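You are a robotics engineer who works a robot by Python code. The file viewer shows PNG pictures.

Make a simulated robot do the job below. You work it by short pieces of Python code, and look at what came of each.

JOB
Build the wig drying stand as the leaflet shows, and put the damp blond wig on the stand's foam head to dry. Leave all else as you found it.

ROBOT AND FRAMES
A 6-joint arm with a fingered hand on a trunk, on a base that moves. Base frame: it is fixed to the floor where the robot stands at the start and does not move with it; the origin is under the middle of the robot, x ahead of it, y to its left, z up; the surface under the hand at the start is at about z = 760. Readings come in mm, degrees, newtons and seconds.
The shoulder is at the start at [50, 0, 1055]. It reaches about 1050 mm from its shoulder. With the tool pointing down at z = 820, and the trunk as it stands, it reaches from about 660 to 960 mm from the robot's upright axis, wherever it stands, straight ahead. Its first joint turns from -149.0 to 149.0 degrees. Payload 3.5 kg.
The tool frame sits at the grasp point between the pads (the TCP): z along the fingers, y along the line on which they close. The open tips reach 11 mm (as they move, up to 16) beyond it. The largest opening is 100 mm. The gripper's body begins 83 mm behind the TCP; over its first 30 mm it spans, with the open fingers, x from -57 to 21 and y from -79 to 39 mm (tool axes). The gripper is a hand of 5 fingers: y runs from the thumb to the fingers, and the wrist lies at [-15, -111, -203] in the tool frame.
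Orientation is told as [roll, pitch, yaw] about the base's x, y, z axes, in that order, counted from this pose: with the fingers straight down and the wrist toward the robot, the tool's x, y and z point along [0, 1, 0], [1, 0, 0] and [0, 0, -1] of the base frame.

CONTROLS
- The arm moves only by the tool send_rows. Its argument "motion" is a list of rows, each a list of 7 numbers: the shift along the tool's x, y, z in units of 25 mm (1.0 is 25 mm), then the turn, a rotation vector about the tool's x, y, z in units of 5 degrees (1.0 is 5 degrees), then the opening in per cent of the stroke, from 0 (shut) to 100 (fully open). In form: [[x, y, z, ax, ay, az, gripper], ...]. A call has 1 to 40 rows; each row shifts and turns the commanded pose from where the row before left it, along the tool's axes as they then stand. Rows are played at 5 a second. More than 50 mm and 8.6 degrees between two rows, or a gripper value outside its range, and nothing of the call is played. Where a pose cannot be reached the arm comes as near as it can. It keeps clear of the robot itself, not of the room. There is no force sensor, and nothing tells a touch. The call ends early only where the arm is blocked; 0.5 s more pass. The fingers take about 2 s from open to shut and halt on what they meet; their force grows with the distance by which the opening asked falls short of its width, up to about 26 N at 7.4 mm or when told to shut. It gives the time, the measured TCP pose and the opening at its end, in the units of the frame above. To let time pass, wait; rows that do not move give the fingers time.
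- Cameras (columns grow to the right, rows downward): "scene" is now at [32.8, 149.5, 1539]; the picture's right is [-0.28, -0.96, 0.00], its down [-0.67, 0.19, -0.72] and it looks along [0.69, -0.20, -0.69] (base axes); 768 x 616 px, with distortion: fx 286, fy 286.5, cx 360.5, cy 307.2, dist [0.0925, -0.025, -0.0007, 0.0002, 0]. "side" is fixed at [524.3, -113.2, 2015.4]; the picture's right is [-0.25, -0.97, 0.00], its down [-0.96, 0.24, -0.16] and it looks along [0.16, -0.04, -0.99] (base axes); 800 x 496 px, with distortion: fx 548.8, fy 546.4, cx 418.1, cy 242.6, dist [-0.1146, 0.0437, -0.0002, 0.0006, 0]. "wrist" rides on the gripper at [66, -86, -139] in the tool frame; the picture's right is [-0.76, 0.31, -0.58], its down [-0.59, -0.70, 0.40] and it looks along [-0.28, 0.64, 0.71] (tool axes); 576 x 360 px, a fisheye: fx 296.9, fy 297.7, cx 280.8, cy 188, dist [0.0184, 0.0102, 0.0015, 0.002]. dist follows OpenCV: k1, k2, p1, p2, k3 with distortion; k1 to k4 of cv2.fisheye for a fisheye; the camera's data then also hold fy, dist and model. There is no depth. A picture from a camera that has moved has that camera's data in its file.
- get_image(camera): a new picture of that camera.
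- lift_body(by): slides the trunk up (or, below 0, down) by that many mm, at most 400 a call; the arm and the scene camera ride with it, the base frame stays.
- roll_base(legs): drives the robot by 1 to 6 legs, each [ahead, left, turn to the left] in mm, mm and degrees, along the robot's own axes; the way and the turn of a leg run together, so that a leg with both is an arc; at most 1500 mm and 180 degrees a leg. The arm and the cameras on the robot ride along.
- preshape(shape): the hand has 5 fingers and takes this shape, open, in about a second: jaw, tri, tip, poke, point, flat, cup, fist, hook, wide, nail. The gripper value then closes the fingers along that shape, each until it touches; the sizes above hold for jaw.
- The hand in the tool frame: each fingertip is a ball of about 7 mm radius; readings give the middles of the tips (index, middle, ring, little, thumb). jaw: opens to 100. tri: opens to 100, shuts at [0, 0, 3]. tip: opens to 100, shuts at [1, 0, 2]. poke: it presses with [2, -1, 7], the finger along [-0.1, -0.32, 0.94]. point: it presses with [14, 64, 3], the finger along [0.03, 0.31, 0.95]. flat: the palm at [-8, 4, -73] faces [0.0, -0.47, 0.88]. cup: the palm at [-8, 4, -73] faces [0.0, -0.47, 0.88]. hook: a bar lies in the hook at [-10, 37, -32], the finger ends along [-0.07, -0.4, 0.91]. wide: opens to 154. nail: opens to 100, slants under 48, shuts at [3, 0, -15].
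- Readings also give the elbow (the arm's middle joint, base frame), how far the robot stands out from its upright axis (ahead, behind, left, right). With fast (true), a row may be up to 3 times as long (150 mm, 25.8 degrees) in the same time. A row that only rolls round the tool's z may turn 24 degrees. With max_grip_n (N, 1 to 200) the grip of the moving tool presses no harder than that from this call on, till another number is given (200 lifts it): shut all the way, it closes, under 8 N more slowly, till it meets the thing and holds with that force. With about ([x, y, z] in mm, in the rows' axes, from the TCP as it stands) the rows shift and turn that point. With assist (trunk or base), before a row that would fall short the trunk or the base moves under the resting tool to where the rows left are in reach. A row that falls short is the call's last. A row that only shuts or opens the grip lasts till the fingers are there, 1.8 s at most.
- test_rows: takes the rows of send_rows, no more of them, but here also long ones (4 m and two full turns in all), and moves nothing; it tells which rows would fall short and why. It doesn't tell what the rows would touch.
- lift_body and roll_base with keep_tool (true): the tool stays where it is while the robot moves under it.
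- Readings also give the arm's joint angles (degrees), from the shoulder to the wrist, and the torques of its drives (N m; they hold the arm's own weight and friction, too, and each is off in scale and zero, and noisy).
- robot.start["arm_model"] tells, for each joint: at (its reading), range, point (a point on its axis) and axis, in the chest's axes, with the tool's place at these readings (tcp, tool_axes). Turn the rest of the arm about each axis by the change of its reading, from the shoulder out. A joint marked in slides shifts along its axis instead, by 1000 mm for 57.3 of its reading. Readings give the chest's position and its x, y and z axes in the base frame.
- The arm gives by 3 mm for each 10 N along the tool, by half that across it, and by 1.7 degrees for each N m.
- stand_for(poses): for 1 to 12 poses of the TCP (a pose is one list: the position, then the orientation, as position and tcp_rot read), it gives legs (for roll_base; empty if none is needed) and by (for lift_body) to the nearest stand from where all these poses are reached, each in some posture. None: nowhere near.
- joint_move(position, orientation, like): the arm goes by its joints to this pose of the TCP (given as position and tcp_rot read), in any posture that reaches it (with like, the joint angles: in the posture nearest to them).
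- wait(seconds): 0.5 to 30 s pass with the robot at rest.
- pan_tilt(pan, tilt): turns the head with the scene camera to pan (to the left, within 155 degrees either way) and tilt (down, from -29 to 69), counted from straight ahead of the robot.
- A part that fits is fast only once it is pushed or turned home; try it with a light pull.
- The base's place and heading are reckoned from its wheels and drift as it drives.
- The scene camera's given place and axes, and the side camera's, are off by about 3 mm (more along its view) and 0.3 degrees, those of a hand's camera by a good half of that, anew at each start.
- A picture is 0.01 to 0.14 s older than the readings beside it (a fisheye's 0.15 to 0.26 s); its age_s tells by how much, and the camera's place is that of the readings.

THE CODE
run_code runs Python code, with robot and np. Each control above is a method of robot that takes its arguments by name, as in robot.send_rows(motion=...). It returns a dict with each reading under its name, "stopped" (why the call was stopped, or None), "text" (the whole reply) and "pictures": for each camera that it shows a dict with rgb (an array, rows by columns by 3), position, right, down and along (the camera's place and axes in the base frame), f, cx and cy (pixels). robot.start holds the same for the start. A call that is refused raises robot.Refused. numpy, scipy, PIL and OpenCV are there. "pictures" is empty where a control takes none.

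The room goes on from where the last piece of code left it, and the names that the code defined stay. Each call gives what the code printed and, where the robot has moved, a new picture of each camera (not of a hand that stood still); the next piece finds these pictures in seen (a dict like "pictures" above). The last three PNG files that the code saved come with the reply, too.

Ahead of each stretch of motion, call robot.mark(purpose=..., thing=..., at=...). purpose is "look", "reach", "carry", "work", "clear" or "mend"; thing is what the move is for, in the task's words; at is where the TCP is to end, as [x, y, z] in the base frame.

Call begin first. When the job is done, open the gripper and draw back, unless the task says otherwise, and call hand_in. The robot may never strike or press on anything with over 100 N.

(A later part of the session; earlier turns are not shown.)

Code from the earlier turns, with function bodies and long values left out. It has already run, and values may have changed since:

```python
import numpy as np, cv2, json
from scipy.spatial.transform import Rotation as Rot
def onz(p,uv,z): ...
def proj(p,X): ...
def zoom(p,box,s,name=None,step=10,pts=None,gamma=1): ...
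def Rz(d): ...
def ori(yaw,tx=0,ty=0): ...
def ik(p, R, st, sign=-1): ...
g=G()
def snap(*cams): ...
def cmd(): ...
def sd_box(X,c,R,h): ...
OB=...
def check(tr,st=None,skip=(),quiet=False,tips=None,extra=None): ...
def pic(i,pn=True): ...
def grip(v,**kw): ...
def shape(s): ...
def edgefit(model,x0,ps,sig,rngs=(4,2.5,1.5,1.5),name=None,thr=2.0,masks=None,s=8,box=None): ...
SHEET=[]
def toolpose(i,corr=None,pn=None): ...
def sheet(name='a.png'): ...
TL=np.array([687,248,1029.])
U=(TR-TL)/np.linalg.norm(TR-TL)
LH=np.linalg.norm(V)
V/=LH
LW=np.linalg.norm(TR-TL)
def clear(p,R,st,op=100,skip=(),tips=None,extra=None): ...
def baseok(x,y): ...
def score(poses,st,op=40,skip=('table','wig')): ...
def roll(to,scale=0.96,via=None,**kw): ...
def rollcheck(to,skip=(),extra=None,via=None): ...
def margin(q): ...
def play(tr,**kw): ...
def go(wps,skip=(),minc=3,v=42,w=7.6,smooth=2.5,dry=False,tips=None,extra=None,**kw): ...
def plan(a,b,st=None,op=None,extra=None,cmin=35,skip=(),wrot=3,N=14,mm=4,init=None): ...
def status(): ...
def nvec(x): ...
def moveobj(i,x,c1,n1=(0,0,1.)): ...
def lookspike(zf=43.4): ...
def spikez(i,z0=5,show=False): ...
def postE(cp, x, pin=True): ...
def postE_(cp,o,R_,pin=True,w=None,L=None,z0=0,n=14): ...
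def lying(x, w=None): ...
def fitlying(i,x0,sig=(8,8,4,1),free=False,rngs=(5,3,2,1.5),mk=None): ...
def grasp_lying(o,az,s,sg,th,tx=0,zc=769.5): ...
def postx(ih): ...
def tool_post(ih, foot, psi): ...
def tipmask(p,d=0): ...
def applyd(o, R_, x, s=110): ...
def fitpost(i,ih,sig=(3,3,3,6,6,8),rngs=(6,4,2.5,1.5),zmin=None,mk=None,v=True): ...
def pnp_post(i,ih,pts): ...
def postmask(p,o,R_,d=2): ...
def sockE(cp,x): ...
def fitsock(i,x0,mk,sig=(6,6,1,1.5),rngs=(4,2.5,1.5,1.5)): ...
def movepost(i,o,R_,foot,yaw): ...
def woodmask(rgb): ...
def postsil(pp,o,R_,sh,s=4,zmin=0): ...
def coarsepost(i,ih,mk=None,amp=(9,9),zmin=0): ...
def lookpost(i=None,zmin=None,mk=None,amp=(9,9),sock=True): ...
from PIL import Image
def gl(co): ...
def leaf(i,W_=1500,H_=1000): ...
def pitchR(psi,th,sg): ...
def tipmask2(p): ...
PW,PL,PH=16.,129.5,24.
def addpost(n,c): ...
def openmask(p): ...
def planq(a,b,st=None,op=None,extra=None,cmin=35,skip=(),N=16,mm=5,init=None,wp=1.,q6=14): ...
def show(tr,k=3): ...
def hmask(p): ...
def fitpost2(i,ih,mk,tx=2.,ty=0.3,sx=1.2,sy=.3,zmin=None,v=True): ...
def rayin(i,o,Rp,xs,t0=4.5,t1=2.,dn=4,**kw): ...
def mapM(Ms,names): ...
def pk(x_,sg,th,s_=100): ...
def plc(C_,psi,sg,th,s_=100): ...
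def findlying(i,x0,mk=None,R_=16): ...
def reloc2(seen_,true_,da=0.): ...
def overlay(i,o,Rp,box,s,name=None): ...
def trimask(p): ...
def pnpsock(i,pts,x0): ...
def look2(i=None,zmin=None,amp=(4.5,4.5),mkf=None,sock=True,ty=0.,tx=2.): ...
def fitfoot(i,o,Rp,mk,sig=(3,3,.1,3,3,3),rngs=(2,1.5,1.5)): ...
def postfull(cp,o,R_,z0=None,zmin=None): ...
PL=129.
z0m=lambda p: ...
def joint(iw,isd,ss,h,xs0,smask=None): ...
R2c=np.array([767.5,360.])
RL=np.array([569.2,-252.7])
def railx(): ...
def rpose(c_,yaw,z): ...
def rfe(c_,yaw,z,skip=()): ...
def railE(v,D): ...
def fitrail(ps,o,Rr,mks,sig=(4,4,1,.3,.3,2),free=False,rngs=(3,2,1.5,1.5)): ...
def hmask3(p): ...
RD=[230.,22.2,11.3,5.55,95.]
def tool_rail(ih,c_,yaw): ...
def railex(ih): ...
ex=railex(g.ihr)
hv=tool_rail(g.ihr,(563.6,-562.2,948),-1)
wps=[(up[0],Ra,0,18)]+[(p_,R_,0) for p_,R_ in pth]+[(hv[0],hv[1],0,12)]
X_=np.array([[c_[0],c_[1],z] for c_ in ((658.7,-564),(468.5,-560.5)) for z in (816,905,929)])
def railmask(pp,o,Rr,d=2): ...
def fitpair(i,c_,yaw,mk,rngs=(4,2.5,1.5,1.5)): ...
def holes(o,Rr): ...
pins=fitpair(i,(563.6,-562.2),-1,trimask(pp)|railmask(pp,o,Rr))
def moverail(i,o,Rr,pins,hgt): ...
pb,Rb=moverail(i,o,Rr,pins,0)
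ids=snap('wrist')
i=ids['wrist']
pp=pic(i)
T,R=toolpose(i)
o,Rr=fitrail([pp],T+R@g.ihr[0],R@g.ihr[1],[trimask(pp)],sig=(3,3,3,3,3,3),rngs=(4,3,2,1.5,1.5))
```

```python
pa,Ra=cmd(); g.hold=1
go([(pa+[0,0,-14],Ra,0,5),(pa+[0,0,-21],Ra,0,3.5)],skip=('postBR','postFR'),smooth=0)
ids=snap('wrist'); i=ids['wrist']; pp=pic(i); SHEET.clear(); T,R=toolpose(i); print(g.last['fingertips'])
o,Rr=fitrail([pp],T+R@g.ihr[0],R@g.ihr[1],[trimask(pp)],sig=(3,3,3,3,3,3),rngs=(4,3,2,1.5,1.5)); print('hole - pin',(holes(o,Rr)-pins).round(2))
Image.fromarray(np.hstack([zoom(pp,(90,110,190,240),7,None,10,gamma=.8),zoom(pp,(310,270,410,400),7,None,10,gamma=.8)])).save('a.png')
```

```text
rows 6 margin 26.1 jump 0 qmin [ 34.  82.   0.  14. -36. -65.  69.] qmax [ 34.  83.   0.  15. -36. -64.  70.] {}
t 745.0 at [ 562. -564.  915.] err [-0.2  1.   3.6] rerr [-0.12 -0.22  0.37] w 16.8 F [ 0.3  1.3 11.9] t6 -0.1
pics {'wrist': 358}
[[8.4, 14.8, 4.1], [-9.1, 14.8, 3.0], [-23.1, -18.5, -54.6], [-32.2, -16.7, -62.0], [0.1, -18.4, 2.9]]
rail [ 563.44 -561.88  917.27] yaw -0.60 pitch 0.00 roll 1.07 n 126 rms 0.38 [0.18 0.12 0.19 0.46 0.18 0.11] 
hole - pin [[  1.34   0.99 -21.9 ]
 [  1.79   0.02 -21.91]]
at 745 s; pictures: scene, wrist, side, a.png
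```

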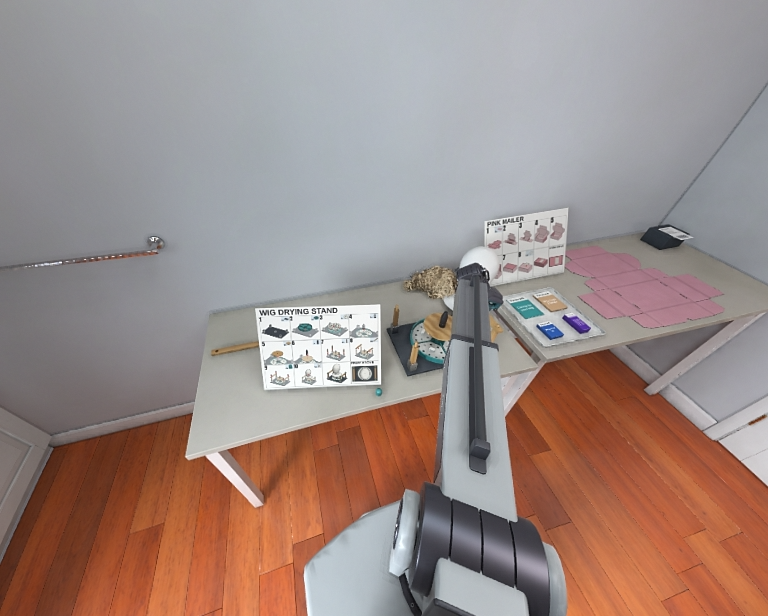

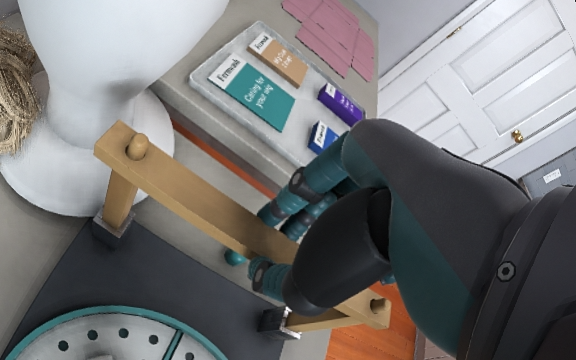

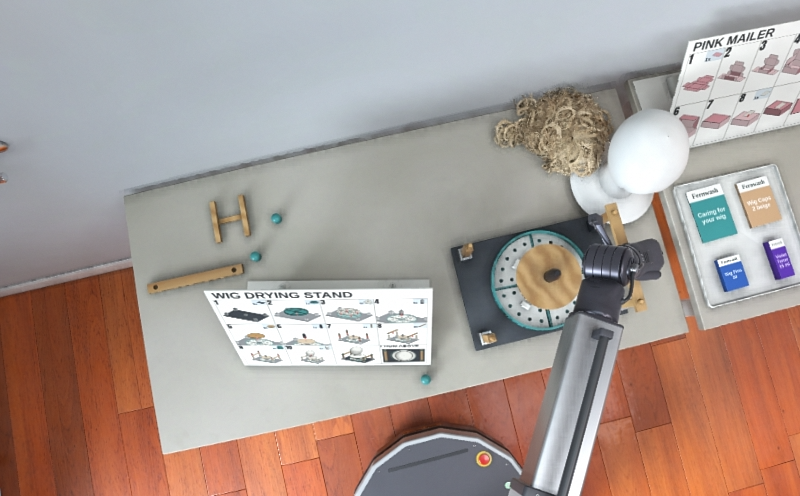

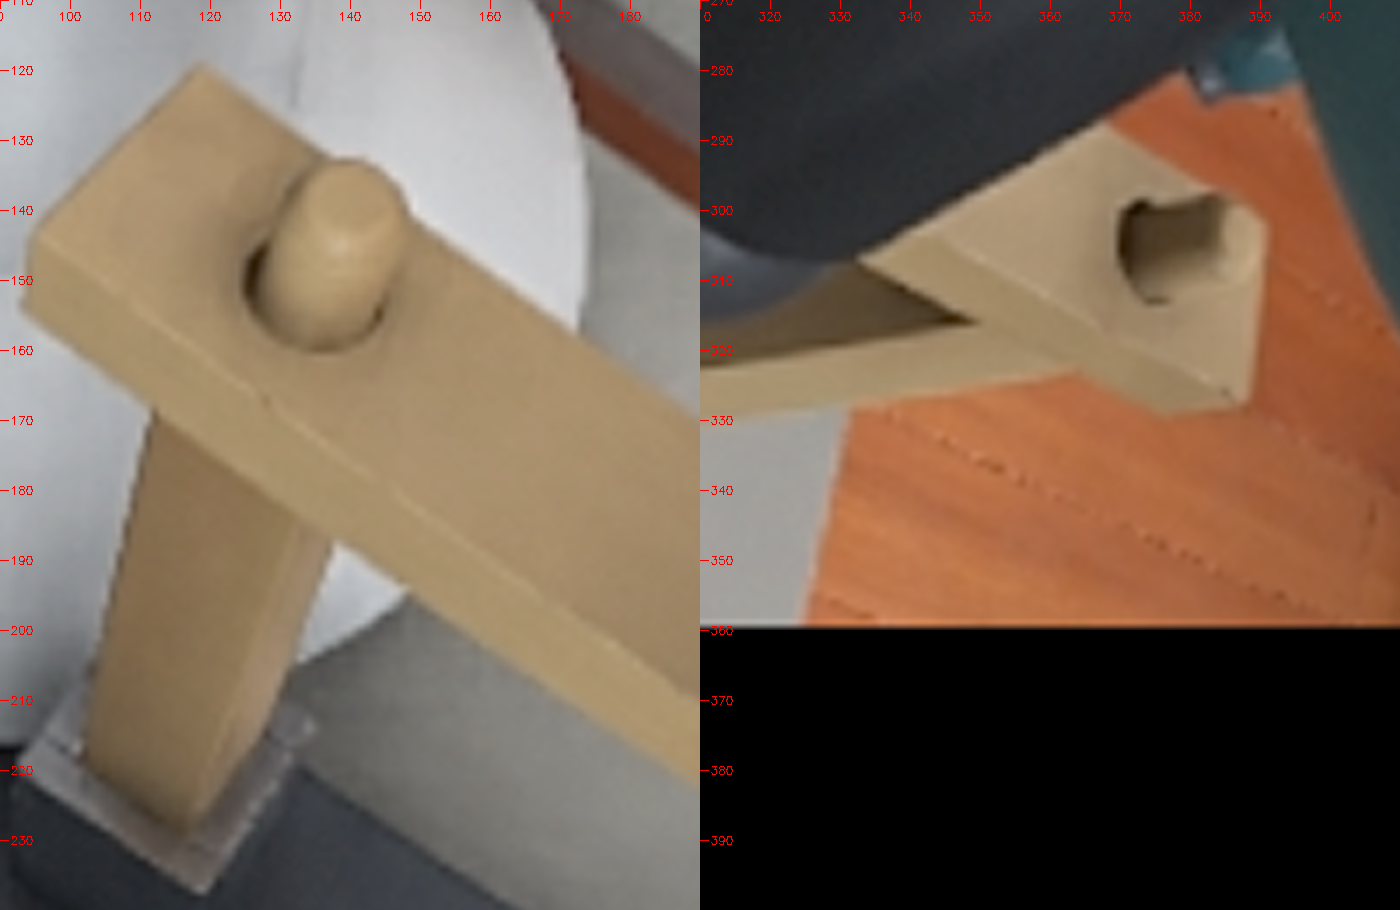

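```python
OB['railR']=lambda X:sd_box(X,(563.6,-562.2,911.3),Rz(-1),(115,11.2,6))
CAP=dict(A=(419.,-102),B=(540.,-617),C=(784.,211),D=(859.,143)); PINS=dict(FL=(474.5,-251),BL=(664,-254.3),FR=(468.6,-560),BR=(658.6,-563.6))
xs=[-200,-150,-100,-50,0,50,100,130]; ys=list(range(-500,451,50))
def anyyaw(c_,z,skip,yaws=range(-150,151,15),tilts=((0,0),)):
    M=np.zeros((len(xs),len(ys)),bool)
    for yw in yaws:
        for tx,ty in tilts:
            P_=(np.r_[c_,z],ori(yw,tx,ty)); 
            for a_,X in enumerate(xs):
                for b_,Y in enumerate(ys):
                    if not M[a_,b_] and baseok(X,Y)>0:
                        m,c=score([P_,(P_[0]+[0,0,45],P_[1])],[X,Y,0.3,1213],40,skip); M[a_,b_]=m>=4 and c>=15
    return M
SKc=('table','wig','rail2','capA','capB')
MC={k:anyyaw(v,776,SKc) for k,v in CAP.items()}; MP={k:anyyaw(v,934,SKc+('railR','post'+k)) for k,v in PINS.items()}
mapM(list(MC.values()),['cap '+k for k in MC]); mapM(list(MP.values()),['pin '+k for k in MP])
```

```text
cap A                 cap B                 cap C                 cap D                 
 -200 ####################  ....................  ....................  ....................
 -150 ####################  ....................  ....................  ....................
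 -100 ####################  ....................  ....................  ....................
  -50 ########.###########  ....................  ...............#####  ....................
    0 ######.....#########  ....................  ...............#####  ....................
   50 #####.......########  ....................  ...............#####  ....................
  100 ####.........#####..  ....................  ...............###..  ....................
  130 .##...........##....  ....................  ...............#....  ....................
        |   |   0   |   |     |   |   0   |   |     |   |   0   |   |     |   |   0   |   |   y from -500 to 450
      pin FL                pin BL                pin FR                pin BR                
 -200 ###################.  #############.......  #############.......  #######.............
 -150 ####################  ###############.....  #############.......  #########...........
 -100 ####################  #################...  ##############......  ###########.........
  -50 ####################  ##################..  ###############.....  ############........
    0 ####################  ###################.  .##############.....  #############.......
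   50 ##.......###########  ####################  ...#############....  ##############......
  100 ...........#######..  ##################..  .....###########....  ##############......
  130 ...........#####....  .###############....  .....###########....  .##############.....
        |   |   0   |   |     |   |   0   |   |     |   |   0   |   |     |   |   0   |   |   y from -500 to 450
at 745 s; pictures: none, as the robot has not moved
```

```python
import inspect
status()
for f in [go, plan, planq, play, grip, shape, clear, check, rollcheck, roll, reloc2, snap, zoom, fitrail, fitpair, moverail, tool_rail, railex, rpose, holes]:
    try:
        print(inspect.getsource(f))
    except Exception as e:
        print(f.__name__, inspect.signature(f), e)
```

```text
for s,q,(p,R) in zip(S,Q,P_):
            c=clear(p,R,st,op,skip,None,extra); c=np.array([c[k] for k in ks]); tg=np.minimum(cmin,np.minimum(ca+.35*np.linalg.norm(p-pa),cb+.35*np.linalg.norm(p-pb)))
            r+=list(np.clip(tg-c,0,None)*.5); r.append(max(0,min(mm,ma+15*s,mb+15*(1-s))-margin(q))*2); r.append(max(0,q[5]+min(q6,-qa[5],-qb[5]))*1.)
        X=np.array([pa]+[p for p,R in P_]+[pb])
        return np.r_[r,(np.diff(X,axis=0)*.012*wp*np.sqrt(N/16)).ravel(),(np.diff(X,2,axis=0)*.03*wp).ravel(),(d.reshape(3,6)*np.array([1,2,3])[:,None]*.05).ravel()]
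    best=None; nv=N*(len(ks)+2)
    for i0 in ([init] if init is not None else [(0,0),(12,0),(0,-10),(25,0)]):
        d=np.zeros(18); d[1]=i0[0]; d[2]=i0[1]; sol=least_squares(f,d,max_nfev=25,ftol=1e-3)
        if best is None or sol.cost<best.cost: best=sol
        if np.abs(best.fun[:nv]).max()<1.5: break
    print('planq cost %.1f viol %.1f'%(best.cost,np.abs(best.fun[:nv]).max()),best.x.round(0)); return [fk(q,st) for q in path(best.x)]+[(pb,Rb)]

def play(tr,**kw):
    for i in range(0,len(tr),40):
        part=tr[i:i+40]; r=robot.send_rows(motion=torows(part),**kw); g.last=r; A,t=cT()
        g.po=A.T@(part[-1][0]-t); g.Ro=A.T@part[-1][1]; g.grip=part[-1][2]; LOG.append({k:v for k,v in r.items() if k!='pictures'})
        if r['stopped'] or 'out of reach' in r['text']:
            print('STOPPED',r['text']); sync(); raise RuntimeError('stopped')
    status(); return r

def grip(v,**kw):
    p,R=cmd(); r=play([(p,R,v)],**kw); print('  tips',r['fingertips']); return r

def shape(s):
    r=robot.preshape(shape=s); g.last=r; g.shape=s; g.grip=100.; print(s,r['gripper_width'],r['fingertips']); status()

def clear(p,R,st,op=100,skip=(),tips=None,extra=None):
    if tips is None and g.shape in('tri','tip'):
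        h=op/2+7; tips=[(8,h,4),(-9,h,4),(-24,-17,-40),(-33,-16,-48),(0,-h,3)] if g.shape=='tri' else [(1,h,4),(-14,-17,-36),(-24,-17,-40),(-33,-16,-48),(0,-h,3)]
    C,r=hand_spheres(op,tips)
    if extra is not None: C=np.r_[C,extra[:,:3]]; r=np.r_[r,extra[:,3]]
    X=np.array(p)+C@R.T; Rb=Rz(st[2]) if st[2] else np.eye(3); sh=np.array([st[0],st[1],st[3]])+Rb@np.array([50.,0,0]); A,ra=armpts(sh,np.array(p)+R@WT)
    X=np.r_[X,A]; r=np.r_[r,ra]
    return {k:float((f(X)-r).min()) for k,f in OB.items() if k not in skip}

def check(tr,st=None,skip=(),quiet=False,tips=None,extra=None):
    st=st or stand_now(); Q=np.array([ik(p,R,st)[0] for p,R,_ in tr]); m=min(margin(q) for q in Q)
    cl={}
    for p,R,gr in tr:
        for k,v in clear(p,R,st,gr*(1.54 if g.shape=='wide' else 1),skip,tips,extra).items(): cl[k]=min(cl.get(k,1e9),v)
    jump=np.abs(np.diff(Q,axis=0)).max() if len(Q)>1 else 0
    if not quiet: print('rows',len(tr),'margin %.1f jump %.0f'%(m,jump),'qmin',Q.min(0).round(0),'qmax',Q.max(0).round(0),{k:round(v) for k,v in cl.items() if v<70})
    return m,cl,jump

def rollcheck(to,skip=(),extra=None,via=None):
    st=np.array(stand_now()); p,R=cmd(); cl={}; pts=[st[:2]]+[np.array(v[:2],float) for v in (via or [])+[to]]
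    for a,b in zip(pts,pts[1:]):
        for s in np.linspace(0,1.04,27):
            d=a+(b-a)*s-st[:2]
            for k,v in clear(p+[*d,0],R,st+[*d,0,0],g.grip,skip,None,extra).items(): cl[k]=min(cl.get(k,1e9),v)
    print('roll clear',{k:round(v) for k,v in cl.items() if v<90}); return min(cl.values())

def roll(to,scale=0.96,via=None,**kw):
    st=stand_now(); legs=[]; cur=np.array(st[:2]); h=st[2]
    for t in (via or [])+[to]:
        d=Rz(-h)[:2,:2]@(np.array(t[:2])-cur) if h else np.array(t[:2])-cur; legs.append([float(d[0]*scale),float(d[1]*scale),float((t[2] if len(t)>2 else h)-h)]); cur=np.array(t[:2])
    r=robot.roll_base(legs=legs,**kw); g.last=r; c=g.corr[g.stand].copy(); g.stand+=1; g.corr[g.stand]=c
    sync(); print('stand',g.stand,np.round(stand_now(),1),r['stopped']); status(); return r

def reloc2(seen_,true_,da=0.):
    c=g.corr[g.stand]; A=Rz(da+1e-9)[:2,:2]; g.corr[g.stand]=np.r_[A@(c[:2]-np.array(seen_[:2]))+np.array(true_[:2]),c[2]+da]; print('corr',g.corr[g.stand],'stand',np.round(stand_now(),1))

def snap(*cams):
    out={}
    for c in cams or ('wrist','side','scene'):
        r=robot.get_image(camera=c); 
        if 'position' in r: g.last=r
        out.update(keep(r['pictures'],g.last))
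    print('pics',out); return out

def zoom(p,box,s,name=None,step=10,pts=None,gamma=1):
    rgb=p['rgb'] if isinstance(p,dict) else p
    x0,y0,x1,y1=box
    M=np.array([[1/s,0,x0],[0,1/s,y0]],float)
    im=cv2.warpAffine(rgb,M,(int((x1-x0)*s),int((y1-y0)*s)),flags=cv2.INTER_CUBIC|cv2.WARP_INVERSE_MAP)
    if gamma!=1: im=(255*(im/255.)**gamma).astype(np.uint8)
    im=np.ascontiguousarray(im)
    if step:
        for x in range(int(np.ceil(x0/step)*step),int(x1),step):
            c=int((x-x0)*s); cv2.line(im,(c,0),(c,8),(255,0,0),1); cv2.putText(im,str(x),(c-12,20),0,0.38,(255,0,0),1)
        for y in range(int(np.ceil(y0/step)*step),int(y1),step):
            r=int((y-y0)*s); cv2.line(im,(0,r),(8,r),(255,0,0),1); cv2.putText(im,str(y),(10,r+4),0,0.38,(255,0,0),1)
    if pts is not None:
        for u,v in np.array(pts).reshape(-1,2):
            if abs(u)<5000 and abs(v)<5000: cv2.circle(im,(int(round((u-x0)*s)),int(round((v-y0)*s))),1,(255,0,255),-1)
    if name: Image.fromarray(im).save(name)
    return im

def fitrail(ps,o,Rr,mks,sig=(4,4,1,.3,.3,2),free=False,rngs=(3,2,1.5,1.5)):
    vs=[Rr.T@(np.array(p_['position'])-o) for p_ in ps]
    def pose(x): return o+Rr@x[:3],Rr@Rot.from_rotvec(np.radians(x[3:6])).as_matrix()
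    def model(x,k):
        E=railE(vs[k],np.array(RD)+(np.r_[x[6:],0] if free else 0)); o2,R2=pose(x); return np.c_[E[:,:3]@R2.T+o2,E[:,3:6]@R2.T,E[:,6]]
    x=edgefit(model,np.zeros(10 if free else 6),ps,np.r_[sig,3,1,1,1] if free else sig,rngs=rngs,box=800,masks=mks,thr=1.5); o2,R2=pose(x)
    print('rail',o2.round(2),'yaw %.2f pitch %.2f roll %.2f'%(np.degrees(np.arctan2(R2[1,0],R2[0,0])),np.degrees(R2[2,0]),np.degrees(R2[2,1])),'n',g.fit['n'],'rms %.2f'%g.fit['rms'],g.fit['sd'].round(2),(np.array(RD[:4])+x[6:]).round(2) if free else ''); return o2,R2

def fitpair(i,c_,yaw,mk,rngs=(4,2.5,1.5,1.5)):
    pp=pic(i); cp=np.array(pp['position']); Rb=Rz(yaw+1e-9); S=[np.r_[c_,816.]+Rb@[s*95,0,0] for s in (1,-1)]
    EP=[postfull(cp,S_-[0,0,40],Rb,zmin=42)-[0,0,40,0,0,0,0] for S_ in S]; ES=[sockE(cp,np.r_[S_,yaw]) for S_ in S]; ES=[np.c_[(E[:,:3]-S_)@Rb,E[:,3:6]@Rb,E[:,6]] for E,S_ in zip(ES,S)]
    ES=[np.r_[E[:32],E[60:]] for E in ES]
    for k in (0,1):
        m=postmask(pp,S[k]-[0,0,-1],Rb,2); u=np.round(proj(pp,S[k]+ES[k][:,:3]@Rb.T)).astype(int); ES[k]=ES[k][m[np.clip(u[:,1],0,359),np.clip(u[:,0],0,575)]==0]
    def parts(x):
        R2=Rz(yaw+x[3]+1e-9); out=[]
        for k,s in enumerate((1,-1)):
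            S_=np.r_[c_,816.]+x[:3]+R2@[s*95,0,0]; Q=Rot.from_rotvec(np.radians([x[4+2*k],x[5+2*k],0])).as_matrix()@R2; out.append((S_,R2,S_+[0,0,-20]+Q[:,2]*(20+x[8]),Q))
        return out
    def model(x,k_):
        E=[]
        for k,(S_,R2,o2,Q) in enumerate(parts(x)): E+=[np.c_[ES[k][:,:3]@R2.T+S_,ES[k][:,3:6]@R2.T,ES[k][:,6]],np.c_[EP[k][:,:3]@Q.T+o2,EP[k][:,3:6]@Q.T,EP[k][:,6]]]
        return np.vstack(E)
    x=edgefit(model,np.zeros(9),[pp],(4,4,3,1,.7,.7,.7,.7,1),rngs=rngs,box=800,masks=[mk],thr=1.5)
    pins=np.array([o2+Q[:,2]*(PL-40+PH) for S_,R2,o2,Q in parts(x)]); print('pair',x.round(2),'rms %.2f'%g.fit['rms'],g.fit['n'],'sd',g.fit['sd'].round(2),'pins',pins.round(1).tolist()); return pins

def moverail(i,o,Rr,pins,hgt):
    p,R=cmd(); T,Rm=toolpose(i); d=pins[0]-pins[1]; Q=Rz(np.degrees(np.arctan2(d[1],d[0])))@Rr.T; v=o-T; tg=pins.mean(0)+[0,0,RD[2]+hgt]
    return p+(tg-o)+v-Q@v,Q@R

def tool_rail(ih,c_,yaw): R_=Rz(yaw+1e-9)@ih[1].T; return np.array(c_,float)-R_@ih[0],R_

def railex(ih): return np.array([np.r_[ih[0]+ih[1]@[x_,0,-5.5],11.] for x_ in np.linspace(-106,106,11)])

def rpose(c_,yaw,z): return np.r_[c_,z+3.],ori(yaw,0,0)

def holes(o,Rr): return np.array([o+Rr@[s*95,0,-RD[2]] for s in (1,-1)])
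at 745 s; pictures: none, as the robot has not moved
```

```python
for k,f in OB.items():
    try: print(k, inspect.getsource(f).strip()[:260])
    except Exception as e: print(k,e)
print(CAP, PINS, R2c, RL, RD)
ids=snap()
for k,i in ids.items(): Image.fromarray(pic(i)['rgb']).resize((int(pic(i)['rgb'].shape[1]*1.6),int(pic(i)['rgb'].shape[0]*1.6)),Image.BICUBIC).save(f'/tmp/{k}.png')
```

```text
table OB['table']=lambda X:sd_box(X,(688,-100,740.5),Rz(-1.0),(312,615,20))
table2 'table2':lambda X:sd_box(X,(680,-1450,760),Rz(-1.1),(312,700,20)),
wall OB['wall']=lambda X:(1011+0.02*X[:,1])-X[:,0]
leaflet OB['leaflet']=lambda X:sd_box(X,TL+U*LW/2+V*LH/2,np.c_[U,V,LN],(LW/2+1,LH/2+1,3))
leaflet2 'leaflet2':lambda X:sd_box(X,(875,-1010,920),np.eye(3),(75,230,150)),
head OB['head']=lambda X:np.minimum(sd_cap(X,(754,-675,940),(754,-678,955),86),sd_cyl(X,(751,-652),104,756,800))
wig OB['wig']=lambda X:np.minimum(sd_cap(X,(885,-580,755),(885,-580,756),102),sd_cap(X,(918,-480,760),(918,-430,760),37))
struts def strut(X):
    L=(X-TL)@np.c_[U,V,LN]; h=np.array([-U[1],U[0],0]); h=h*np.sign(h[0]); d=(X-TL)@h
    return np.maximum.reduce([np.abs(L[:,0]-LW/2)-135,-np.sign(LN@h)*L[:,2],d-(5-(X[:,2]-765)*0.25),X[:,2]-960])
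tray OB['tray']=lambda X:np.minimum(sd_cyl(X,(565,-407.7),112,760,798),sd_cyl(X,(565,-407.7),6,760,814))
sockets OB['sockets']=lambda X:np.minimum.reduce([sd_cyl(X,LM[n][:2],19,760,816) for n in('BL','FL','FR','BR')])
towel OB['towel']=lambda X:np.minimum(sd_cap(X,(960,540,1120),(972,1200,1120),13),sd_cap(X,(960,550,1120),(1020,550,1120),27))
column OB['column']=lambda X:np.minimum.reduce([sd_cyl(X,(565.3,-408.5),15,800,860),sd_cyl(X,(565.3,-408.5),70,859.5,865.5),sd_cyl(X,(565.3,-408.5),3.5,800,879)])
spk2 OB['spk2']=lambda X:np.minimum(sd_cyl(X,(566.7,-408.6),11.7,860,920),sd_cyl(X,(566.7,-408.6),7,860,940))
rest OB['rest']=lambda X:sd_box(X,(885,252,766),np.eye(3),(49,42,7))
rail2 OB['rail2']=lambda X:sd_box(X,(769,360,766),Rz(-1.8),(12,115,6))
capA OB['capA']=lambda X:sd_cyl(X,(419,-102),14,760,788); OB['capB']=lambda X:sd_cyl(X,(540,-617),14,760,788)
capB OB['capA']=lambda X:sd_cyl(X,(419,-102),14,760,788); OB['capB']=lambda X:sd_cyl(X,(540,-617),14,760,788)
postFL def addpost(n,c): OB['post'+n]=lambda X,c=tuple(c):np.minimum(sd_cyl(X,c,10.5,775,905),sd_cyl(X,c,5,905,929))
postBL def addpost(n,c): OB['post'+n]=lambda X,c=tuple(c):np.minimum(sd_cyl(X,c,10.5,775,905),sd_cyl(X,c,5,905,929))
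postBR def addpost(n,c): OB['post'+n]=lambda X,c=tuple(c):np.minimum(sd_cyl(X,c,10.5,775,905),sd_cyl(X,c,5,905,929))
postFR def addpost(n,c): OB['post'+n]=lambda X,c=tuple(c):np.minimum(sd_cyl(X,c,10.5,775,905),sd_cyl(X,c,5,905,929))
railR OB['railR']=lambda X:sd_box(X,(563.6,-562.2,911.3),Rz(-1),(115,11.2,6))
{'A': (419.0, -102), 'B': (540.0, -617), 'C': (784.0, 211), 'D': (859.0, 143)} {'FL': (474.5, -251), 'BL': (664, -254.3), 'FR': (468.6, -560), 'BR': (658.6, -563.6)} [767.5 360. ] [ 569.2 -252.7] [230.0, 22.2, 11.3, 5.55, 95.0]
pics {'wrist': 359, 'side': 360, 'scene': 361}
at 745 s; pictures: wrist.png, side.png, scene.png
```

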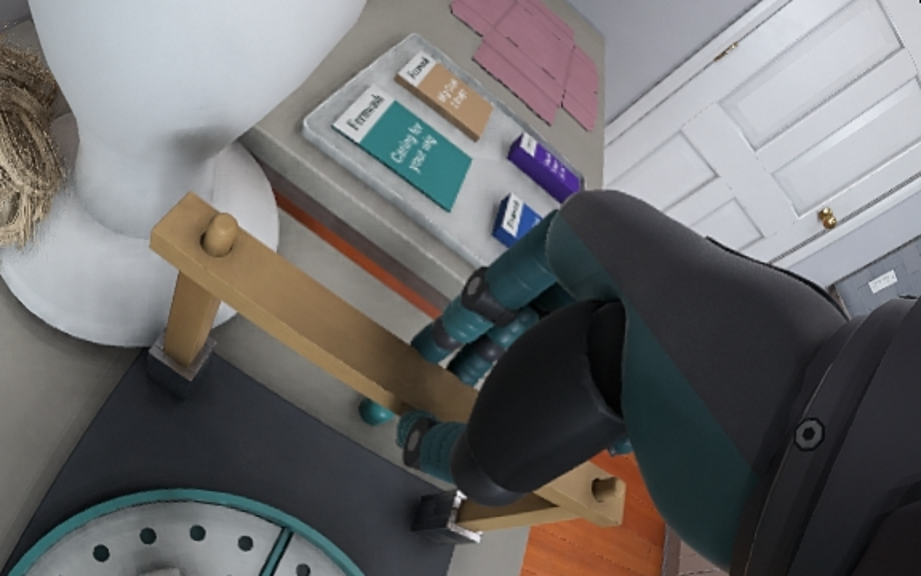

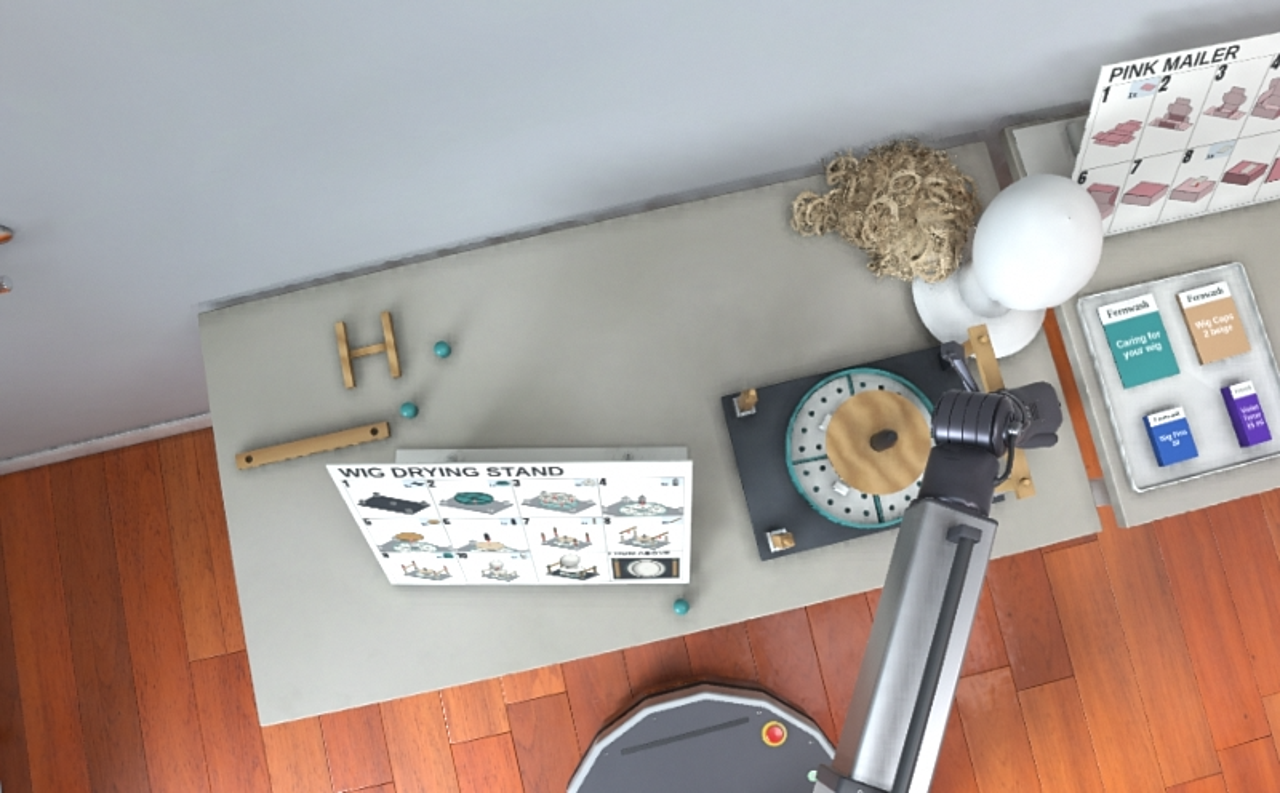

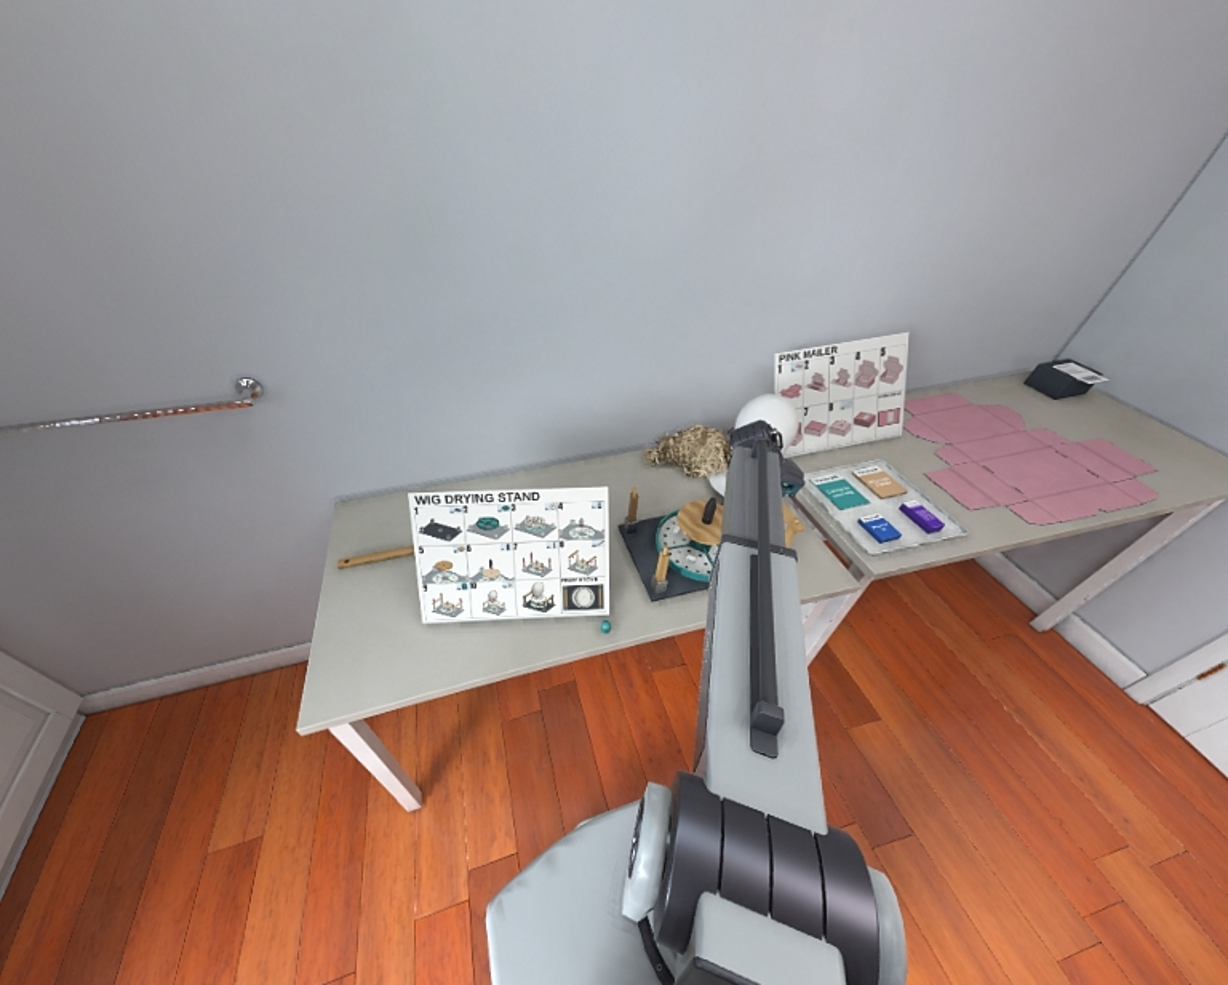

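```python
res=[]
for i in range(0,362):
    try: p_=pic(i)
    except Exception as e: continue
    C_=np.array([TL+U*LW*a_+V*LH*b_ for a_,b_ in ((0,.68),(.5,.68),(.5,1),(0,1))])
    d_=(C_-np.array(p_['position']))@np.array(p_['along'])
    if d_.min()<30: continue
    u=proj(p_,C_); H_,W_=p_['rgb'].shape[:2]
    if (u[:,0]<0).any() or (u[:,0]>W_).any() or (u[:,1]<0).any() or (u[:,1]>H_).any(): continue
    ar=0.5*np.sum(u[:,0]*np.roll(u[:,1],-1)-u[:,1]*np.roll(u[:,0],-1))
    res.append((ar,i))
res.sort(reverse=True); print(res[:10])
def rect(i,a0,a1,b0,b1,s=4):
    p_=pic(i); A_,B_=np.meshgrid(np.arange(a0*LW,a1*LW,1/s),np.arange(b0*LH,b1*LH,1/s)); X=TL+A_[...,None]*U+B_[...,None]*V
    u=proj(p_,X.reshape(-1,3)).reshape(*A_.shape,2).astype(np.float32); return cv2.remap(p_['rgb'],u[...,0],u[...,1],cv2.INTER_CUBIC)
Image.fromarray(np.vstack([rect(i,0,1,.62,1.02,3.6) for _,i in res[:3]])).save('a.png')
```

```text
[(np.float64(2884.6086005361067), 126), (np.float64(2880.6021896520724), 120), (np.float64(2880.062733389288), 115), (np.float64(2876.1276854647476), 102), (np.float64(2448.884419304908), 250), (np.float64(2360.3856418954892), 164), (np.float64(2357.0888136741487), 170), (np.float64(2354.594090971499), 177), (np.float64(2144.634546923), 0), (np.float64(2026.6572509191647), 82)]
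at 745 s; pictures: a.png
```

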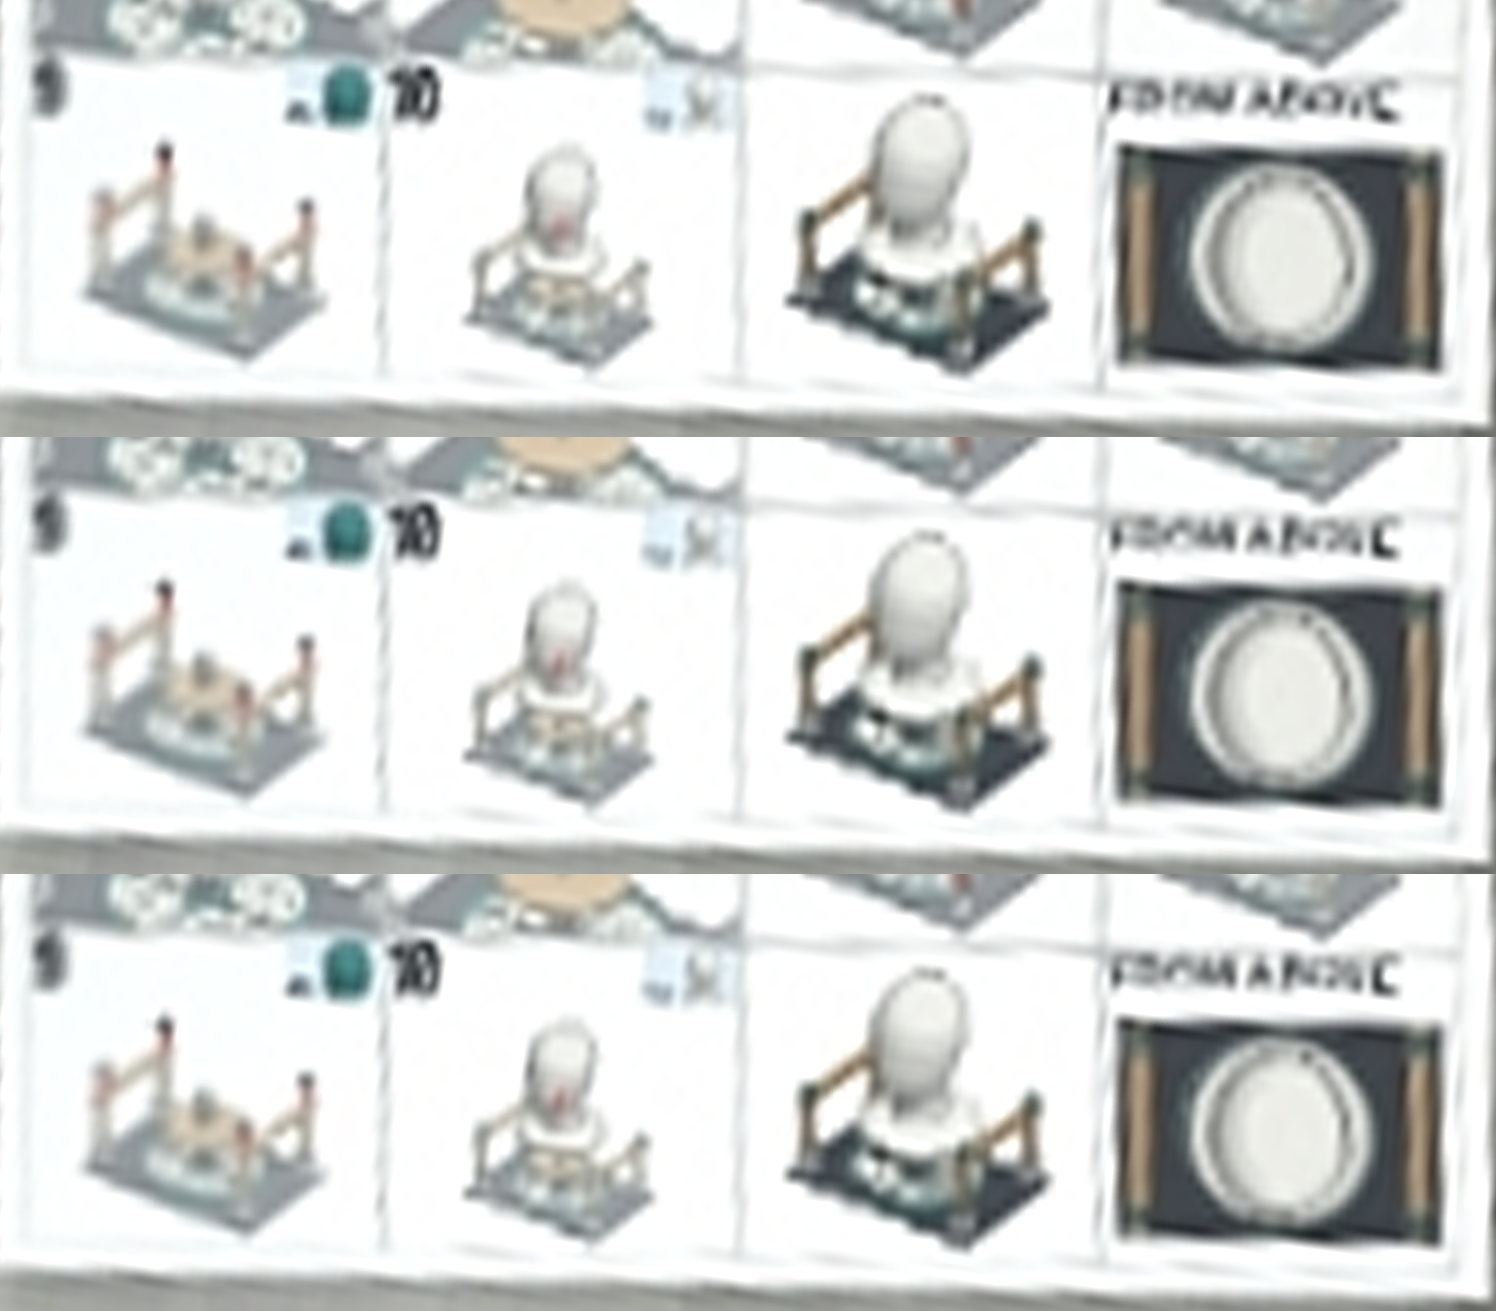

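```python
print(xs,ys)
OB['railL']=lambda X:sd_box(X,(569.2,-252.7,911.3),Rz(-1),(115,11.2,6))
def bestpose(c_,z,st,skip,yaws=range(-180,180,10),tilts=((0,0),),op=40,top=3,up=45):
    out=[]
    for yw in yaws:
        for tx,ty in tilts:
            R=ori(yw,tx,ty); P_=[(np.r_[c_,z],R),(np.r_[c_,z+up],R)]
            m=min(margin(ik(p,R,st)[0]) for p,R in P_)
            if m<2: continue
            cl={}
            for p,R in P_:
                for k,v in clear(p,R,st,op,skip).items(): cl[k]=min(cl.get(k,1e9),v)
            k=min(cl,key=cl.get); out.append((round(min(m*3,cl[k]),1),yw,tx,ty,round(m,1),k,round(cl[k])))
    out.sort(reverse=True); return out[:top]
for st in ([0,80,0.3,1213],[30,50,0.3,1213],[-50,50,.3,1213],[-106,-46,.3,1213],[30,280,.3,1213],[67,316,.3,1213],[100,250,.3,1213]):
    print(st)
    for n in 'ABCD':
        print('  ',n,bestpose(CAP[n],775,st,('table','capA','capB','rail2')))
```

```text
[-200, -150, -100, -50, 0, 50, 100, 130] [-500, -450, -400, -350, -300, -250, -200, -150, -100, -50, 0, 50, 100, 150, 200, 250, 300, 350, 400, 450]
[0, 80, 0.3, 1213]
   A [(15.4, 90, 0, 0, np.float64(13.1), 'leaflet', 15), (14.8, 100, 0, 0, np.float64(17.1), 'postFL', 15), (13.4, 80, 0, 0, np.float64(8.5), 'leaflet', 13)]
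   B [(-17.9, -30, 0, 0, np.float64(5.3), 'railR', -18), (-28.9, -40, 0, 0, np.float64(8.5), 'railR', -29), (-37.0, -50, 0, 0, np.float64(10.6), 'railR', -37)]
   C [(-1.4, -80, 0, 0, np.float64(12.0), 'leaflet', -1), (-1.7, -90, 0, 0, np.float64(5.8), 'leaflet', -2), (-2.8, 100, 0, 0, np.float64(2.7), 'leaflet', -3)]
   D [(-2.6, 40, 0, 0, np.float64(13.6), 'leaflet', -3), (-2.8, 60, 0, 0, np.float64(2.9), 'leaflet', -3), (-2.8, 50, 0, 0, np.float64(8.6), 'leaflet', -3)]
[30, 50, 0.3, 1213]
   A [(12.4, 110, 0, 0, np.float64(7.4), 'leaflet', 12), (np.float64(12.3), 100, 0, 0, np.float64(4.1), 'postFL', 15), (8.3, 120, 0, 0, np.float64(10.0), 'leaflet', 8)]
   B [(-12.3, -10, 0, 0, np.float64(9.0), 'railR', -12), (-12.3, -20, 0, 0, np.float64(14.0), 'railR', -12), (-17.9, -30, 0, 0, np.float64(18.3), 'railR', -18)]
   C [(-2.4, 100, 0, 0, np.float64(11.7), 'leaflet', -2), (-2.4, -100, 0, 0, np.float64(5.6), 'leaflet', -2), (-2.7, -90, 0, 0, np.float64(11.5), 'leaflet', -3)]
   D [(-2.3, 50, 0, 0, np.float64(18.3), 'leaflet', -2), (-2.3, -70, 0, 0, np.float64(7.9), 'leaflet', -2), (-2.7, 70, 0, 0, np.float64(6.8), 'leaflet', -3)]
[-50, 50, 0.3, 1213]
   A [(15.4, 90, 0, 0, np.float64(20.7), 'leaflet', 15), (14.8, 100, 0, 0, np.float64(19.9), 'postFL', 15), (13.4, 80, 0, 0, np.float64(15.7), 'leaflet', 13)]
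   B [(-17.9, -30, 0, 0, np.float64(4.7), 'railR', -18), (-28.9, -40, 0, 0, np.float64(7.5), 'railR', -29), (-37.0, -50, 0, 0, np.float64(9.2), 'railR', -37)]
   C [(-11.5, -60, 0, 0, np.float64(6.1), 'leaflet', -11), (-13.6, 70, 0, 0, np.float64(4.7), 'leaflet', -14), (-20.0, -50, 0, 0, np.float64(11.7), 'leaflet', -20)]
   D [(-12.3, 20, 0, 0, np.float64(5.0), 'leaflet', -12), (-18.8, 10, 0, 0, np.float64(7.1), 'leaflet', -19), (-25.1, 0, 0, 0, np.float64(7.9), 'leaflet', -25)]
[-106, -46, 0.3, 1213]
   A [(18.2, -100, 0, 0, np.float64(12.9), 'leaflet', 18), (15.4, 90, 0, 0, np.float64(23.9), 'leaflet', 15), (14.8, 100, 0, 0, np.float64(25.2), 'postFL', 15)]
   B [(-12.3, -10, 0, 0, np.float64(10.0), 'railR', -12), (-12.3, -20, 0, 0, np.float64(14.1), 'railR', -12), (-17.9, -30, 0, 0, np.float64(17.3), 'railR', -18)]
   C [(-40.1, 20, 0, 0, np.float64(2.6), 'leaflet', -40), (-44.6, 10, 0, 0, np.float64(3.3), 'leaflet', -45), (-51.9, 0, 0, 0, np.float64(2.8), 'leaflet', -52)]
   D []
[30, 280, 0.3, 1213]
   A [(15.4, 90, 0, 0, np.float64(11.8), 'leaflet', 15), (14.8, 100, 0, 0, np.float64(9.0), 'postFL', 15), (13.4, 80, 0, 0, np.float64(15.2), 'leaflet', 13)]
   B []
   C [(20.6, -100, 0, 0, np.float64(21.3), 'leaflet', 21), (20.1, -90, 0, 0, np.float64(27.4), 'leaflet', 20), (20.0, -80, 0, 0, np.float64(32.7), 'leaflet', 20)]
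   D [(-2.1, -90, 0, 0, np.float64(3.9), 'leaflet', -2), (-2.5, 50, 0, 0, np.float64(6.7), 'leaflet', -3), (-2.6, -80, 0, 0, np.float64(9.9), 'leaflet', -3)]
[67, 316, 0.3, 1213]
   A [(15.4, 90, 0, 0, np.float64(10.0), 'leaflet', 15), (14.8, 100, 0, 0, np.float64(7.6), 'postFL', 15), (13.4, 80, 0, 0, np.float64(13.1), 'leaflet', 13)]
   B []
   C [(27.4, -100, 0, 0, np.float64(31.3), 'leaflet', 27), (26.1, -90, 0, 0, np.float64(32.2), 'leaflet', 26), (25.9, -110, 0, 0, np.float64(25.5), 'leaflet', 26)]
   D [(-2.0, -100, 0, 0, np.float64(8.8), 'leaflet', -2), (-2.2, -80, 0, 0, np.float64(20.9), 'leaflet', -2), (-2.5, 40, 0, 0, np.float64(19.9), 'leaflet', -2)]
[100, 250, 0.3, 1213]
   A [(15.4, 90, 0, 0, np.float64(12.2), 'leaflet', 15), (14.8, 100, 0, 0, np.float64(9.8), 'postFL', 15), (13.4, 80, 0, 0, np.float64(15.3), 'leaflet', 13)]
   B []
   C [(14.6, -90, 0, 0, np.float64(31.3), 'leaflet', 15), (14.4, -100, 0, 0, np.float64(28.5), 'leaflet', 14), (12.0, -70, 0, 0, np.float64(30.1), 'leaflet', 12)]
   D [(-2.4, 80, 0, 0, np.float64(12.4), 'leaflet', -2), (-2.4, -90, 0, 0, np.float64(26.3), 'leaflet', -2), (-2.5, 40, 0, 0, np.float64(28.1), 'leaflet', -3)]
at 745 s; pictures: none, as the robot has not moved
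```

```python
import time
t0=time.time()
TI=[(0,0),(0,15),(0,-15),(0,30),(0,-30),(12,0),(12,20),(12,-20)]
for st in ([60,316,.3,1213],[60,450,.3,1213],[60,600,.3,1213],[110,200,.3,1213]):
    print(st,round(baseok(*st[:2])))
    for ti in TI:
        print('   D',ti,bestpose(CAP['D'],775,st,('table','capA','capB','rail2'),yaws=range(-150,151,15),tilts=[ti],top=2))
print(time.time()-t0)
```

```text
[60, 316, 0.3, 1213] 54
   D (0, 0) [(-1.6, -105, 0, 0, np.float64(3.5), 'leaflet', -2), (-2.0, -75, 0, 0, np.float64(21.5), 'leaflet', -2)]
   D (0, 15) [(-2.1, -105, 0, 15, np.float64(18.6), 'leaflet', -2), (-2.5, -120, 0, 15, np.float64(8.1), 'leaflet', -2)]
   D (0, -15) [(-2.3, -75, 0, -15, np.float64(5.3), 'leaflet', -2), (-2.5, 75, 0, -15, np.float64(12.9), 'leaflet', -3)]
   D (0, 30) [(11.3, -135, 0, 30, np.float64(5.9), 'leaflet', 11), (5.3, -120, 0, 30, np.float64(18.7), 'leaflet', 5)]
   D (0, -30) [(-1.8, -45, 0, -30, np.float64(11.6), 'leaflet', -2), (-2.8, -30, 0, -30, np.float64(22.7), 'leaflet', -3)]
   D (12, 0) [(-0.9, -105, 12, 0, np.float64(7.4), 'leaflet', -1), (-1.5, -90, 12, 0, np.float64(13.0), 'leaflet', -2)]
   D (12, 20) [(-1.4, -150, 12, 20, np.float64(2.1), 'leaflet', -1), (-2.4, -120, 12, 20, np.float64(19.7), 'leaflet', -2)]
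   D (12, -20) [(-1.6, -60, 12, -20, np.float64(3.9), 'leaflet', -2), (-1.9, -45, 12, -20, np.float64(11.2), 'leaflet', -2)]
[60, 450, 0.3, 1213] 24
   D (0, 0) [(6.8, -90, 0, 0, np.float64(5.4), 'leaflet', 7), (-1.5, -75, 0, 0, np.float64(13.4), 'leaflet', -2)]
   D (0, 15) [(13.2, -105, 0, 15, np.float64(11.8), 'leaflet', 13), (-2.1, -90, 0, 15, np.float64(20.2), 'leaflet', -2)]
   D (0, -15) [(8.5, -60, 0, -15, np.float64(7.8), 'leaflet', 9), (-2.3, -45, 0, -15, np.float64(15.8), 'leaflet', -2)]
   D (0, 30) [(27.2, -120, 0, 30, np.float64(13.6), 'rest', 27), (13.8, -105, 0, 30, np.float64(24.0), 'leaflet', 14)]
   D (0, -30) [(np.float64(17.8), -45, 0, -30, np.float64(5.9), 'leaflet', 30), (16.2, -30, 0, -30, np.float64(16.3), 'leaflet', 16)]
   D (12, 0) [(-1.3, -60, 12, 0, np.float64(10.8), 'leaflet', -1), (-1.6, -75, 12, 0, np.float64(7.5), 'leaflet', -2)]
   D (12, 20) [(6.0, -135, 12, 20, np.float64(3.7), 'leaflet', 6), (-1.1, -120, 12, 20, np.float64(11.7), 'leaflet', -1)]
   D (12, -20) [(-1.8, -30, 12, -20, np.float64(8.9), 'leaflet', -2), (-2.2, -45, 12, -20, np.float64(2.6), 'leaflet', -2)]
[60, 600, 0.3, 1213] 45
   D (0, 0) [(-21.0, -45, 0, 0, np.float64(3.4), 'leaflet', -21), (-29.2, -30, 0, 0, np.float64(3.1), 'leaflet', -29)]
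   D (0, 15) [(np.float64(8.1), -90, 0, 15, np.float64(2.7), 'leaflet', 14), (-14.4, -75, 0, 15, np.float64(7.0), 'leaflet', -14)]
   D (0, -15) [(-5.7, -30, 0, -15, np.float64(3.0), 'leaflet', -6), (-27.0, -15, 0, -15, np.float64(4.9), 'leaflet', -27)]
   D (0, 30) [(np.float64(23.8), -105, 0, 30, np.float64(7.9), 'rest', 26), (-4.0, -90, 0, 30, np.float64(13.3), 'leaflet', -4)]
   D (0, -30) [(8.9, -15, 0, -30, np.float64(7.1), 'leaflet', 9), (-22.0, 0, 0, -30, np.float64(10.6), 'leaflet', -22)]
   D (12, 0) []
   D (12, 20) [(-16.7, -90, 12, 20, np.float64(2.3), 'leaflet', -17), (-26.7, -75, 12, 20, np.float64(2.5), 'leaflet', -27)]
   D (12, -20) []
[110, 200, 0.3, 1213] 72
   D (0, 0) [(-1.4, 90, 0, 0, np.float64(13.7), 'leaflet', -1), (-2.0, -90, 0, 0, np.float64(28.8), 'leaflet', -2)]
   D (0, 15) [(-2.3, 45, 0, 15, np.float64(17.6), 'leaflet', -2), (-2.3, -120, 0, 15, np.float64(23.1), 'leaflet', -2)]
   D (0, -15) [(-1.5, 120, 0, -15, np.float64(10.8), 'leaflet', -1), (-2.0, -60, 0, -15, np.float64(30.7), 'leaflet', -2)]
   D (0, 30) [(-2.0, -120, 0, 30, np.float64(18.8), 'leaflet', -2), (-2.5, 30, 0, 30, np.float64(22.5), 'leaflet', -3)]
   D (0, -30) [(-2.1, 135, 0, -30, np.float64(5.9), 'leaflet', -2), (-2.2, -75, 0, -30, np.float64(3.6), 'leaflet', -2)]
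   D (12, 0) [(-0.9, 135, 12, 0, np.float64(6.4), 'leaflet', -1), (-1.0, 150, 12, 0, np.float64(4.6), 'leaflet', -1)]
   D (12, 20) [(-1.3, 45, 12, 20, np.float64(15.8), 'leaflet', -1), (-2.0, -150, 12, 20, np.float64(5.2), 'leaflet', -2)]
   D (12, -20) [(-1.4, -60, 12, -20, np.float64(21.3), 'leaflet', -1), (-1.7, 75, 12, -20, np.float64(32.7), 'leaflet', -2)]
6.1978819370269775
at 745 s; pictures: none, as the robot has not moved
```

```python
res=[]
for i in range(0,362):
    try: p_=pic(i)
    except Exception as e: continue
    for n in 'ABCD':
        c_=np.r_[CAP[n],773]; d_=c_-np.array(p_['position']); 
        if d_@np.array(p_['along'])<0.3*np.linalg.norm(d_): continue
        u=proj(p_,c_[None])[0]; H_,W_=p_['rgb'].shape[:2]
        if not(15<u[0]<W_-15 and 15<u[1]<H_-15): continue
        r_=p_['f']*12/np.linalg.norm(d_); k=int(r_*2.5)+1
        sub=p_['rgb'][max(0,int(u[1])-k):int(u[1])+k,max(0,int(u[0])-k):int(u[0])+k].astype(float)
        m=((sub[...,1]-sub[...,0]>35)&(sub[...,2]-sub[...,0]>25)).sum()
        res.append((m,r_,i,n,u,np.degrees(np.arcsin(-d_[2]/np.linalg.norm(d_)))))
res.sort(key=lambda t:-t[0]); SHEET.clear(); seen_=set()
for m,r_,i,n,u,el in res:
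    if m>1.6*np.pi*r_**2 or (n,round(el/4)) in seen_: continue
    seen_.add((n,round(el/4))); print(m,round(r_,1),i,n,u.round(),round(el)); k=r_*2.5
    SHEET.append(zoom(pic(i),(u[0]-k,u[1]-k,u[0]+k,u[1]+k),380/(2*k),step=0,gamma=.75))
    if len(SHEET)>=12: break
sheet()
```

```text
Traceback (most recent call last):
  File "code367", line 9, in <module>
    if not(15<u[0]<W_-15 and 15<u[1]<H_-15): continue
              ~^^^
IndexError: invalid index to scalar variable.
at 745 s; pictures: none, as the robot has not moved
```

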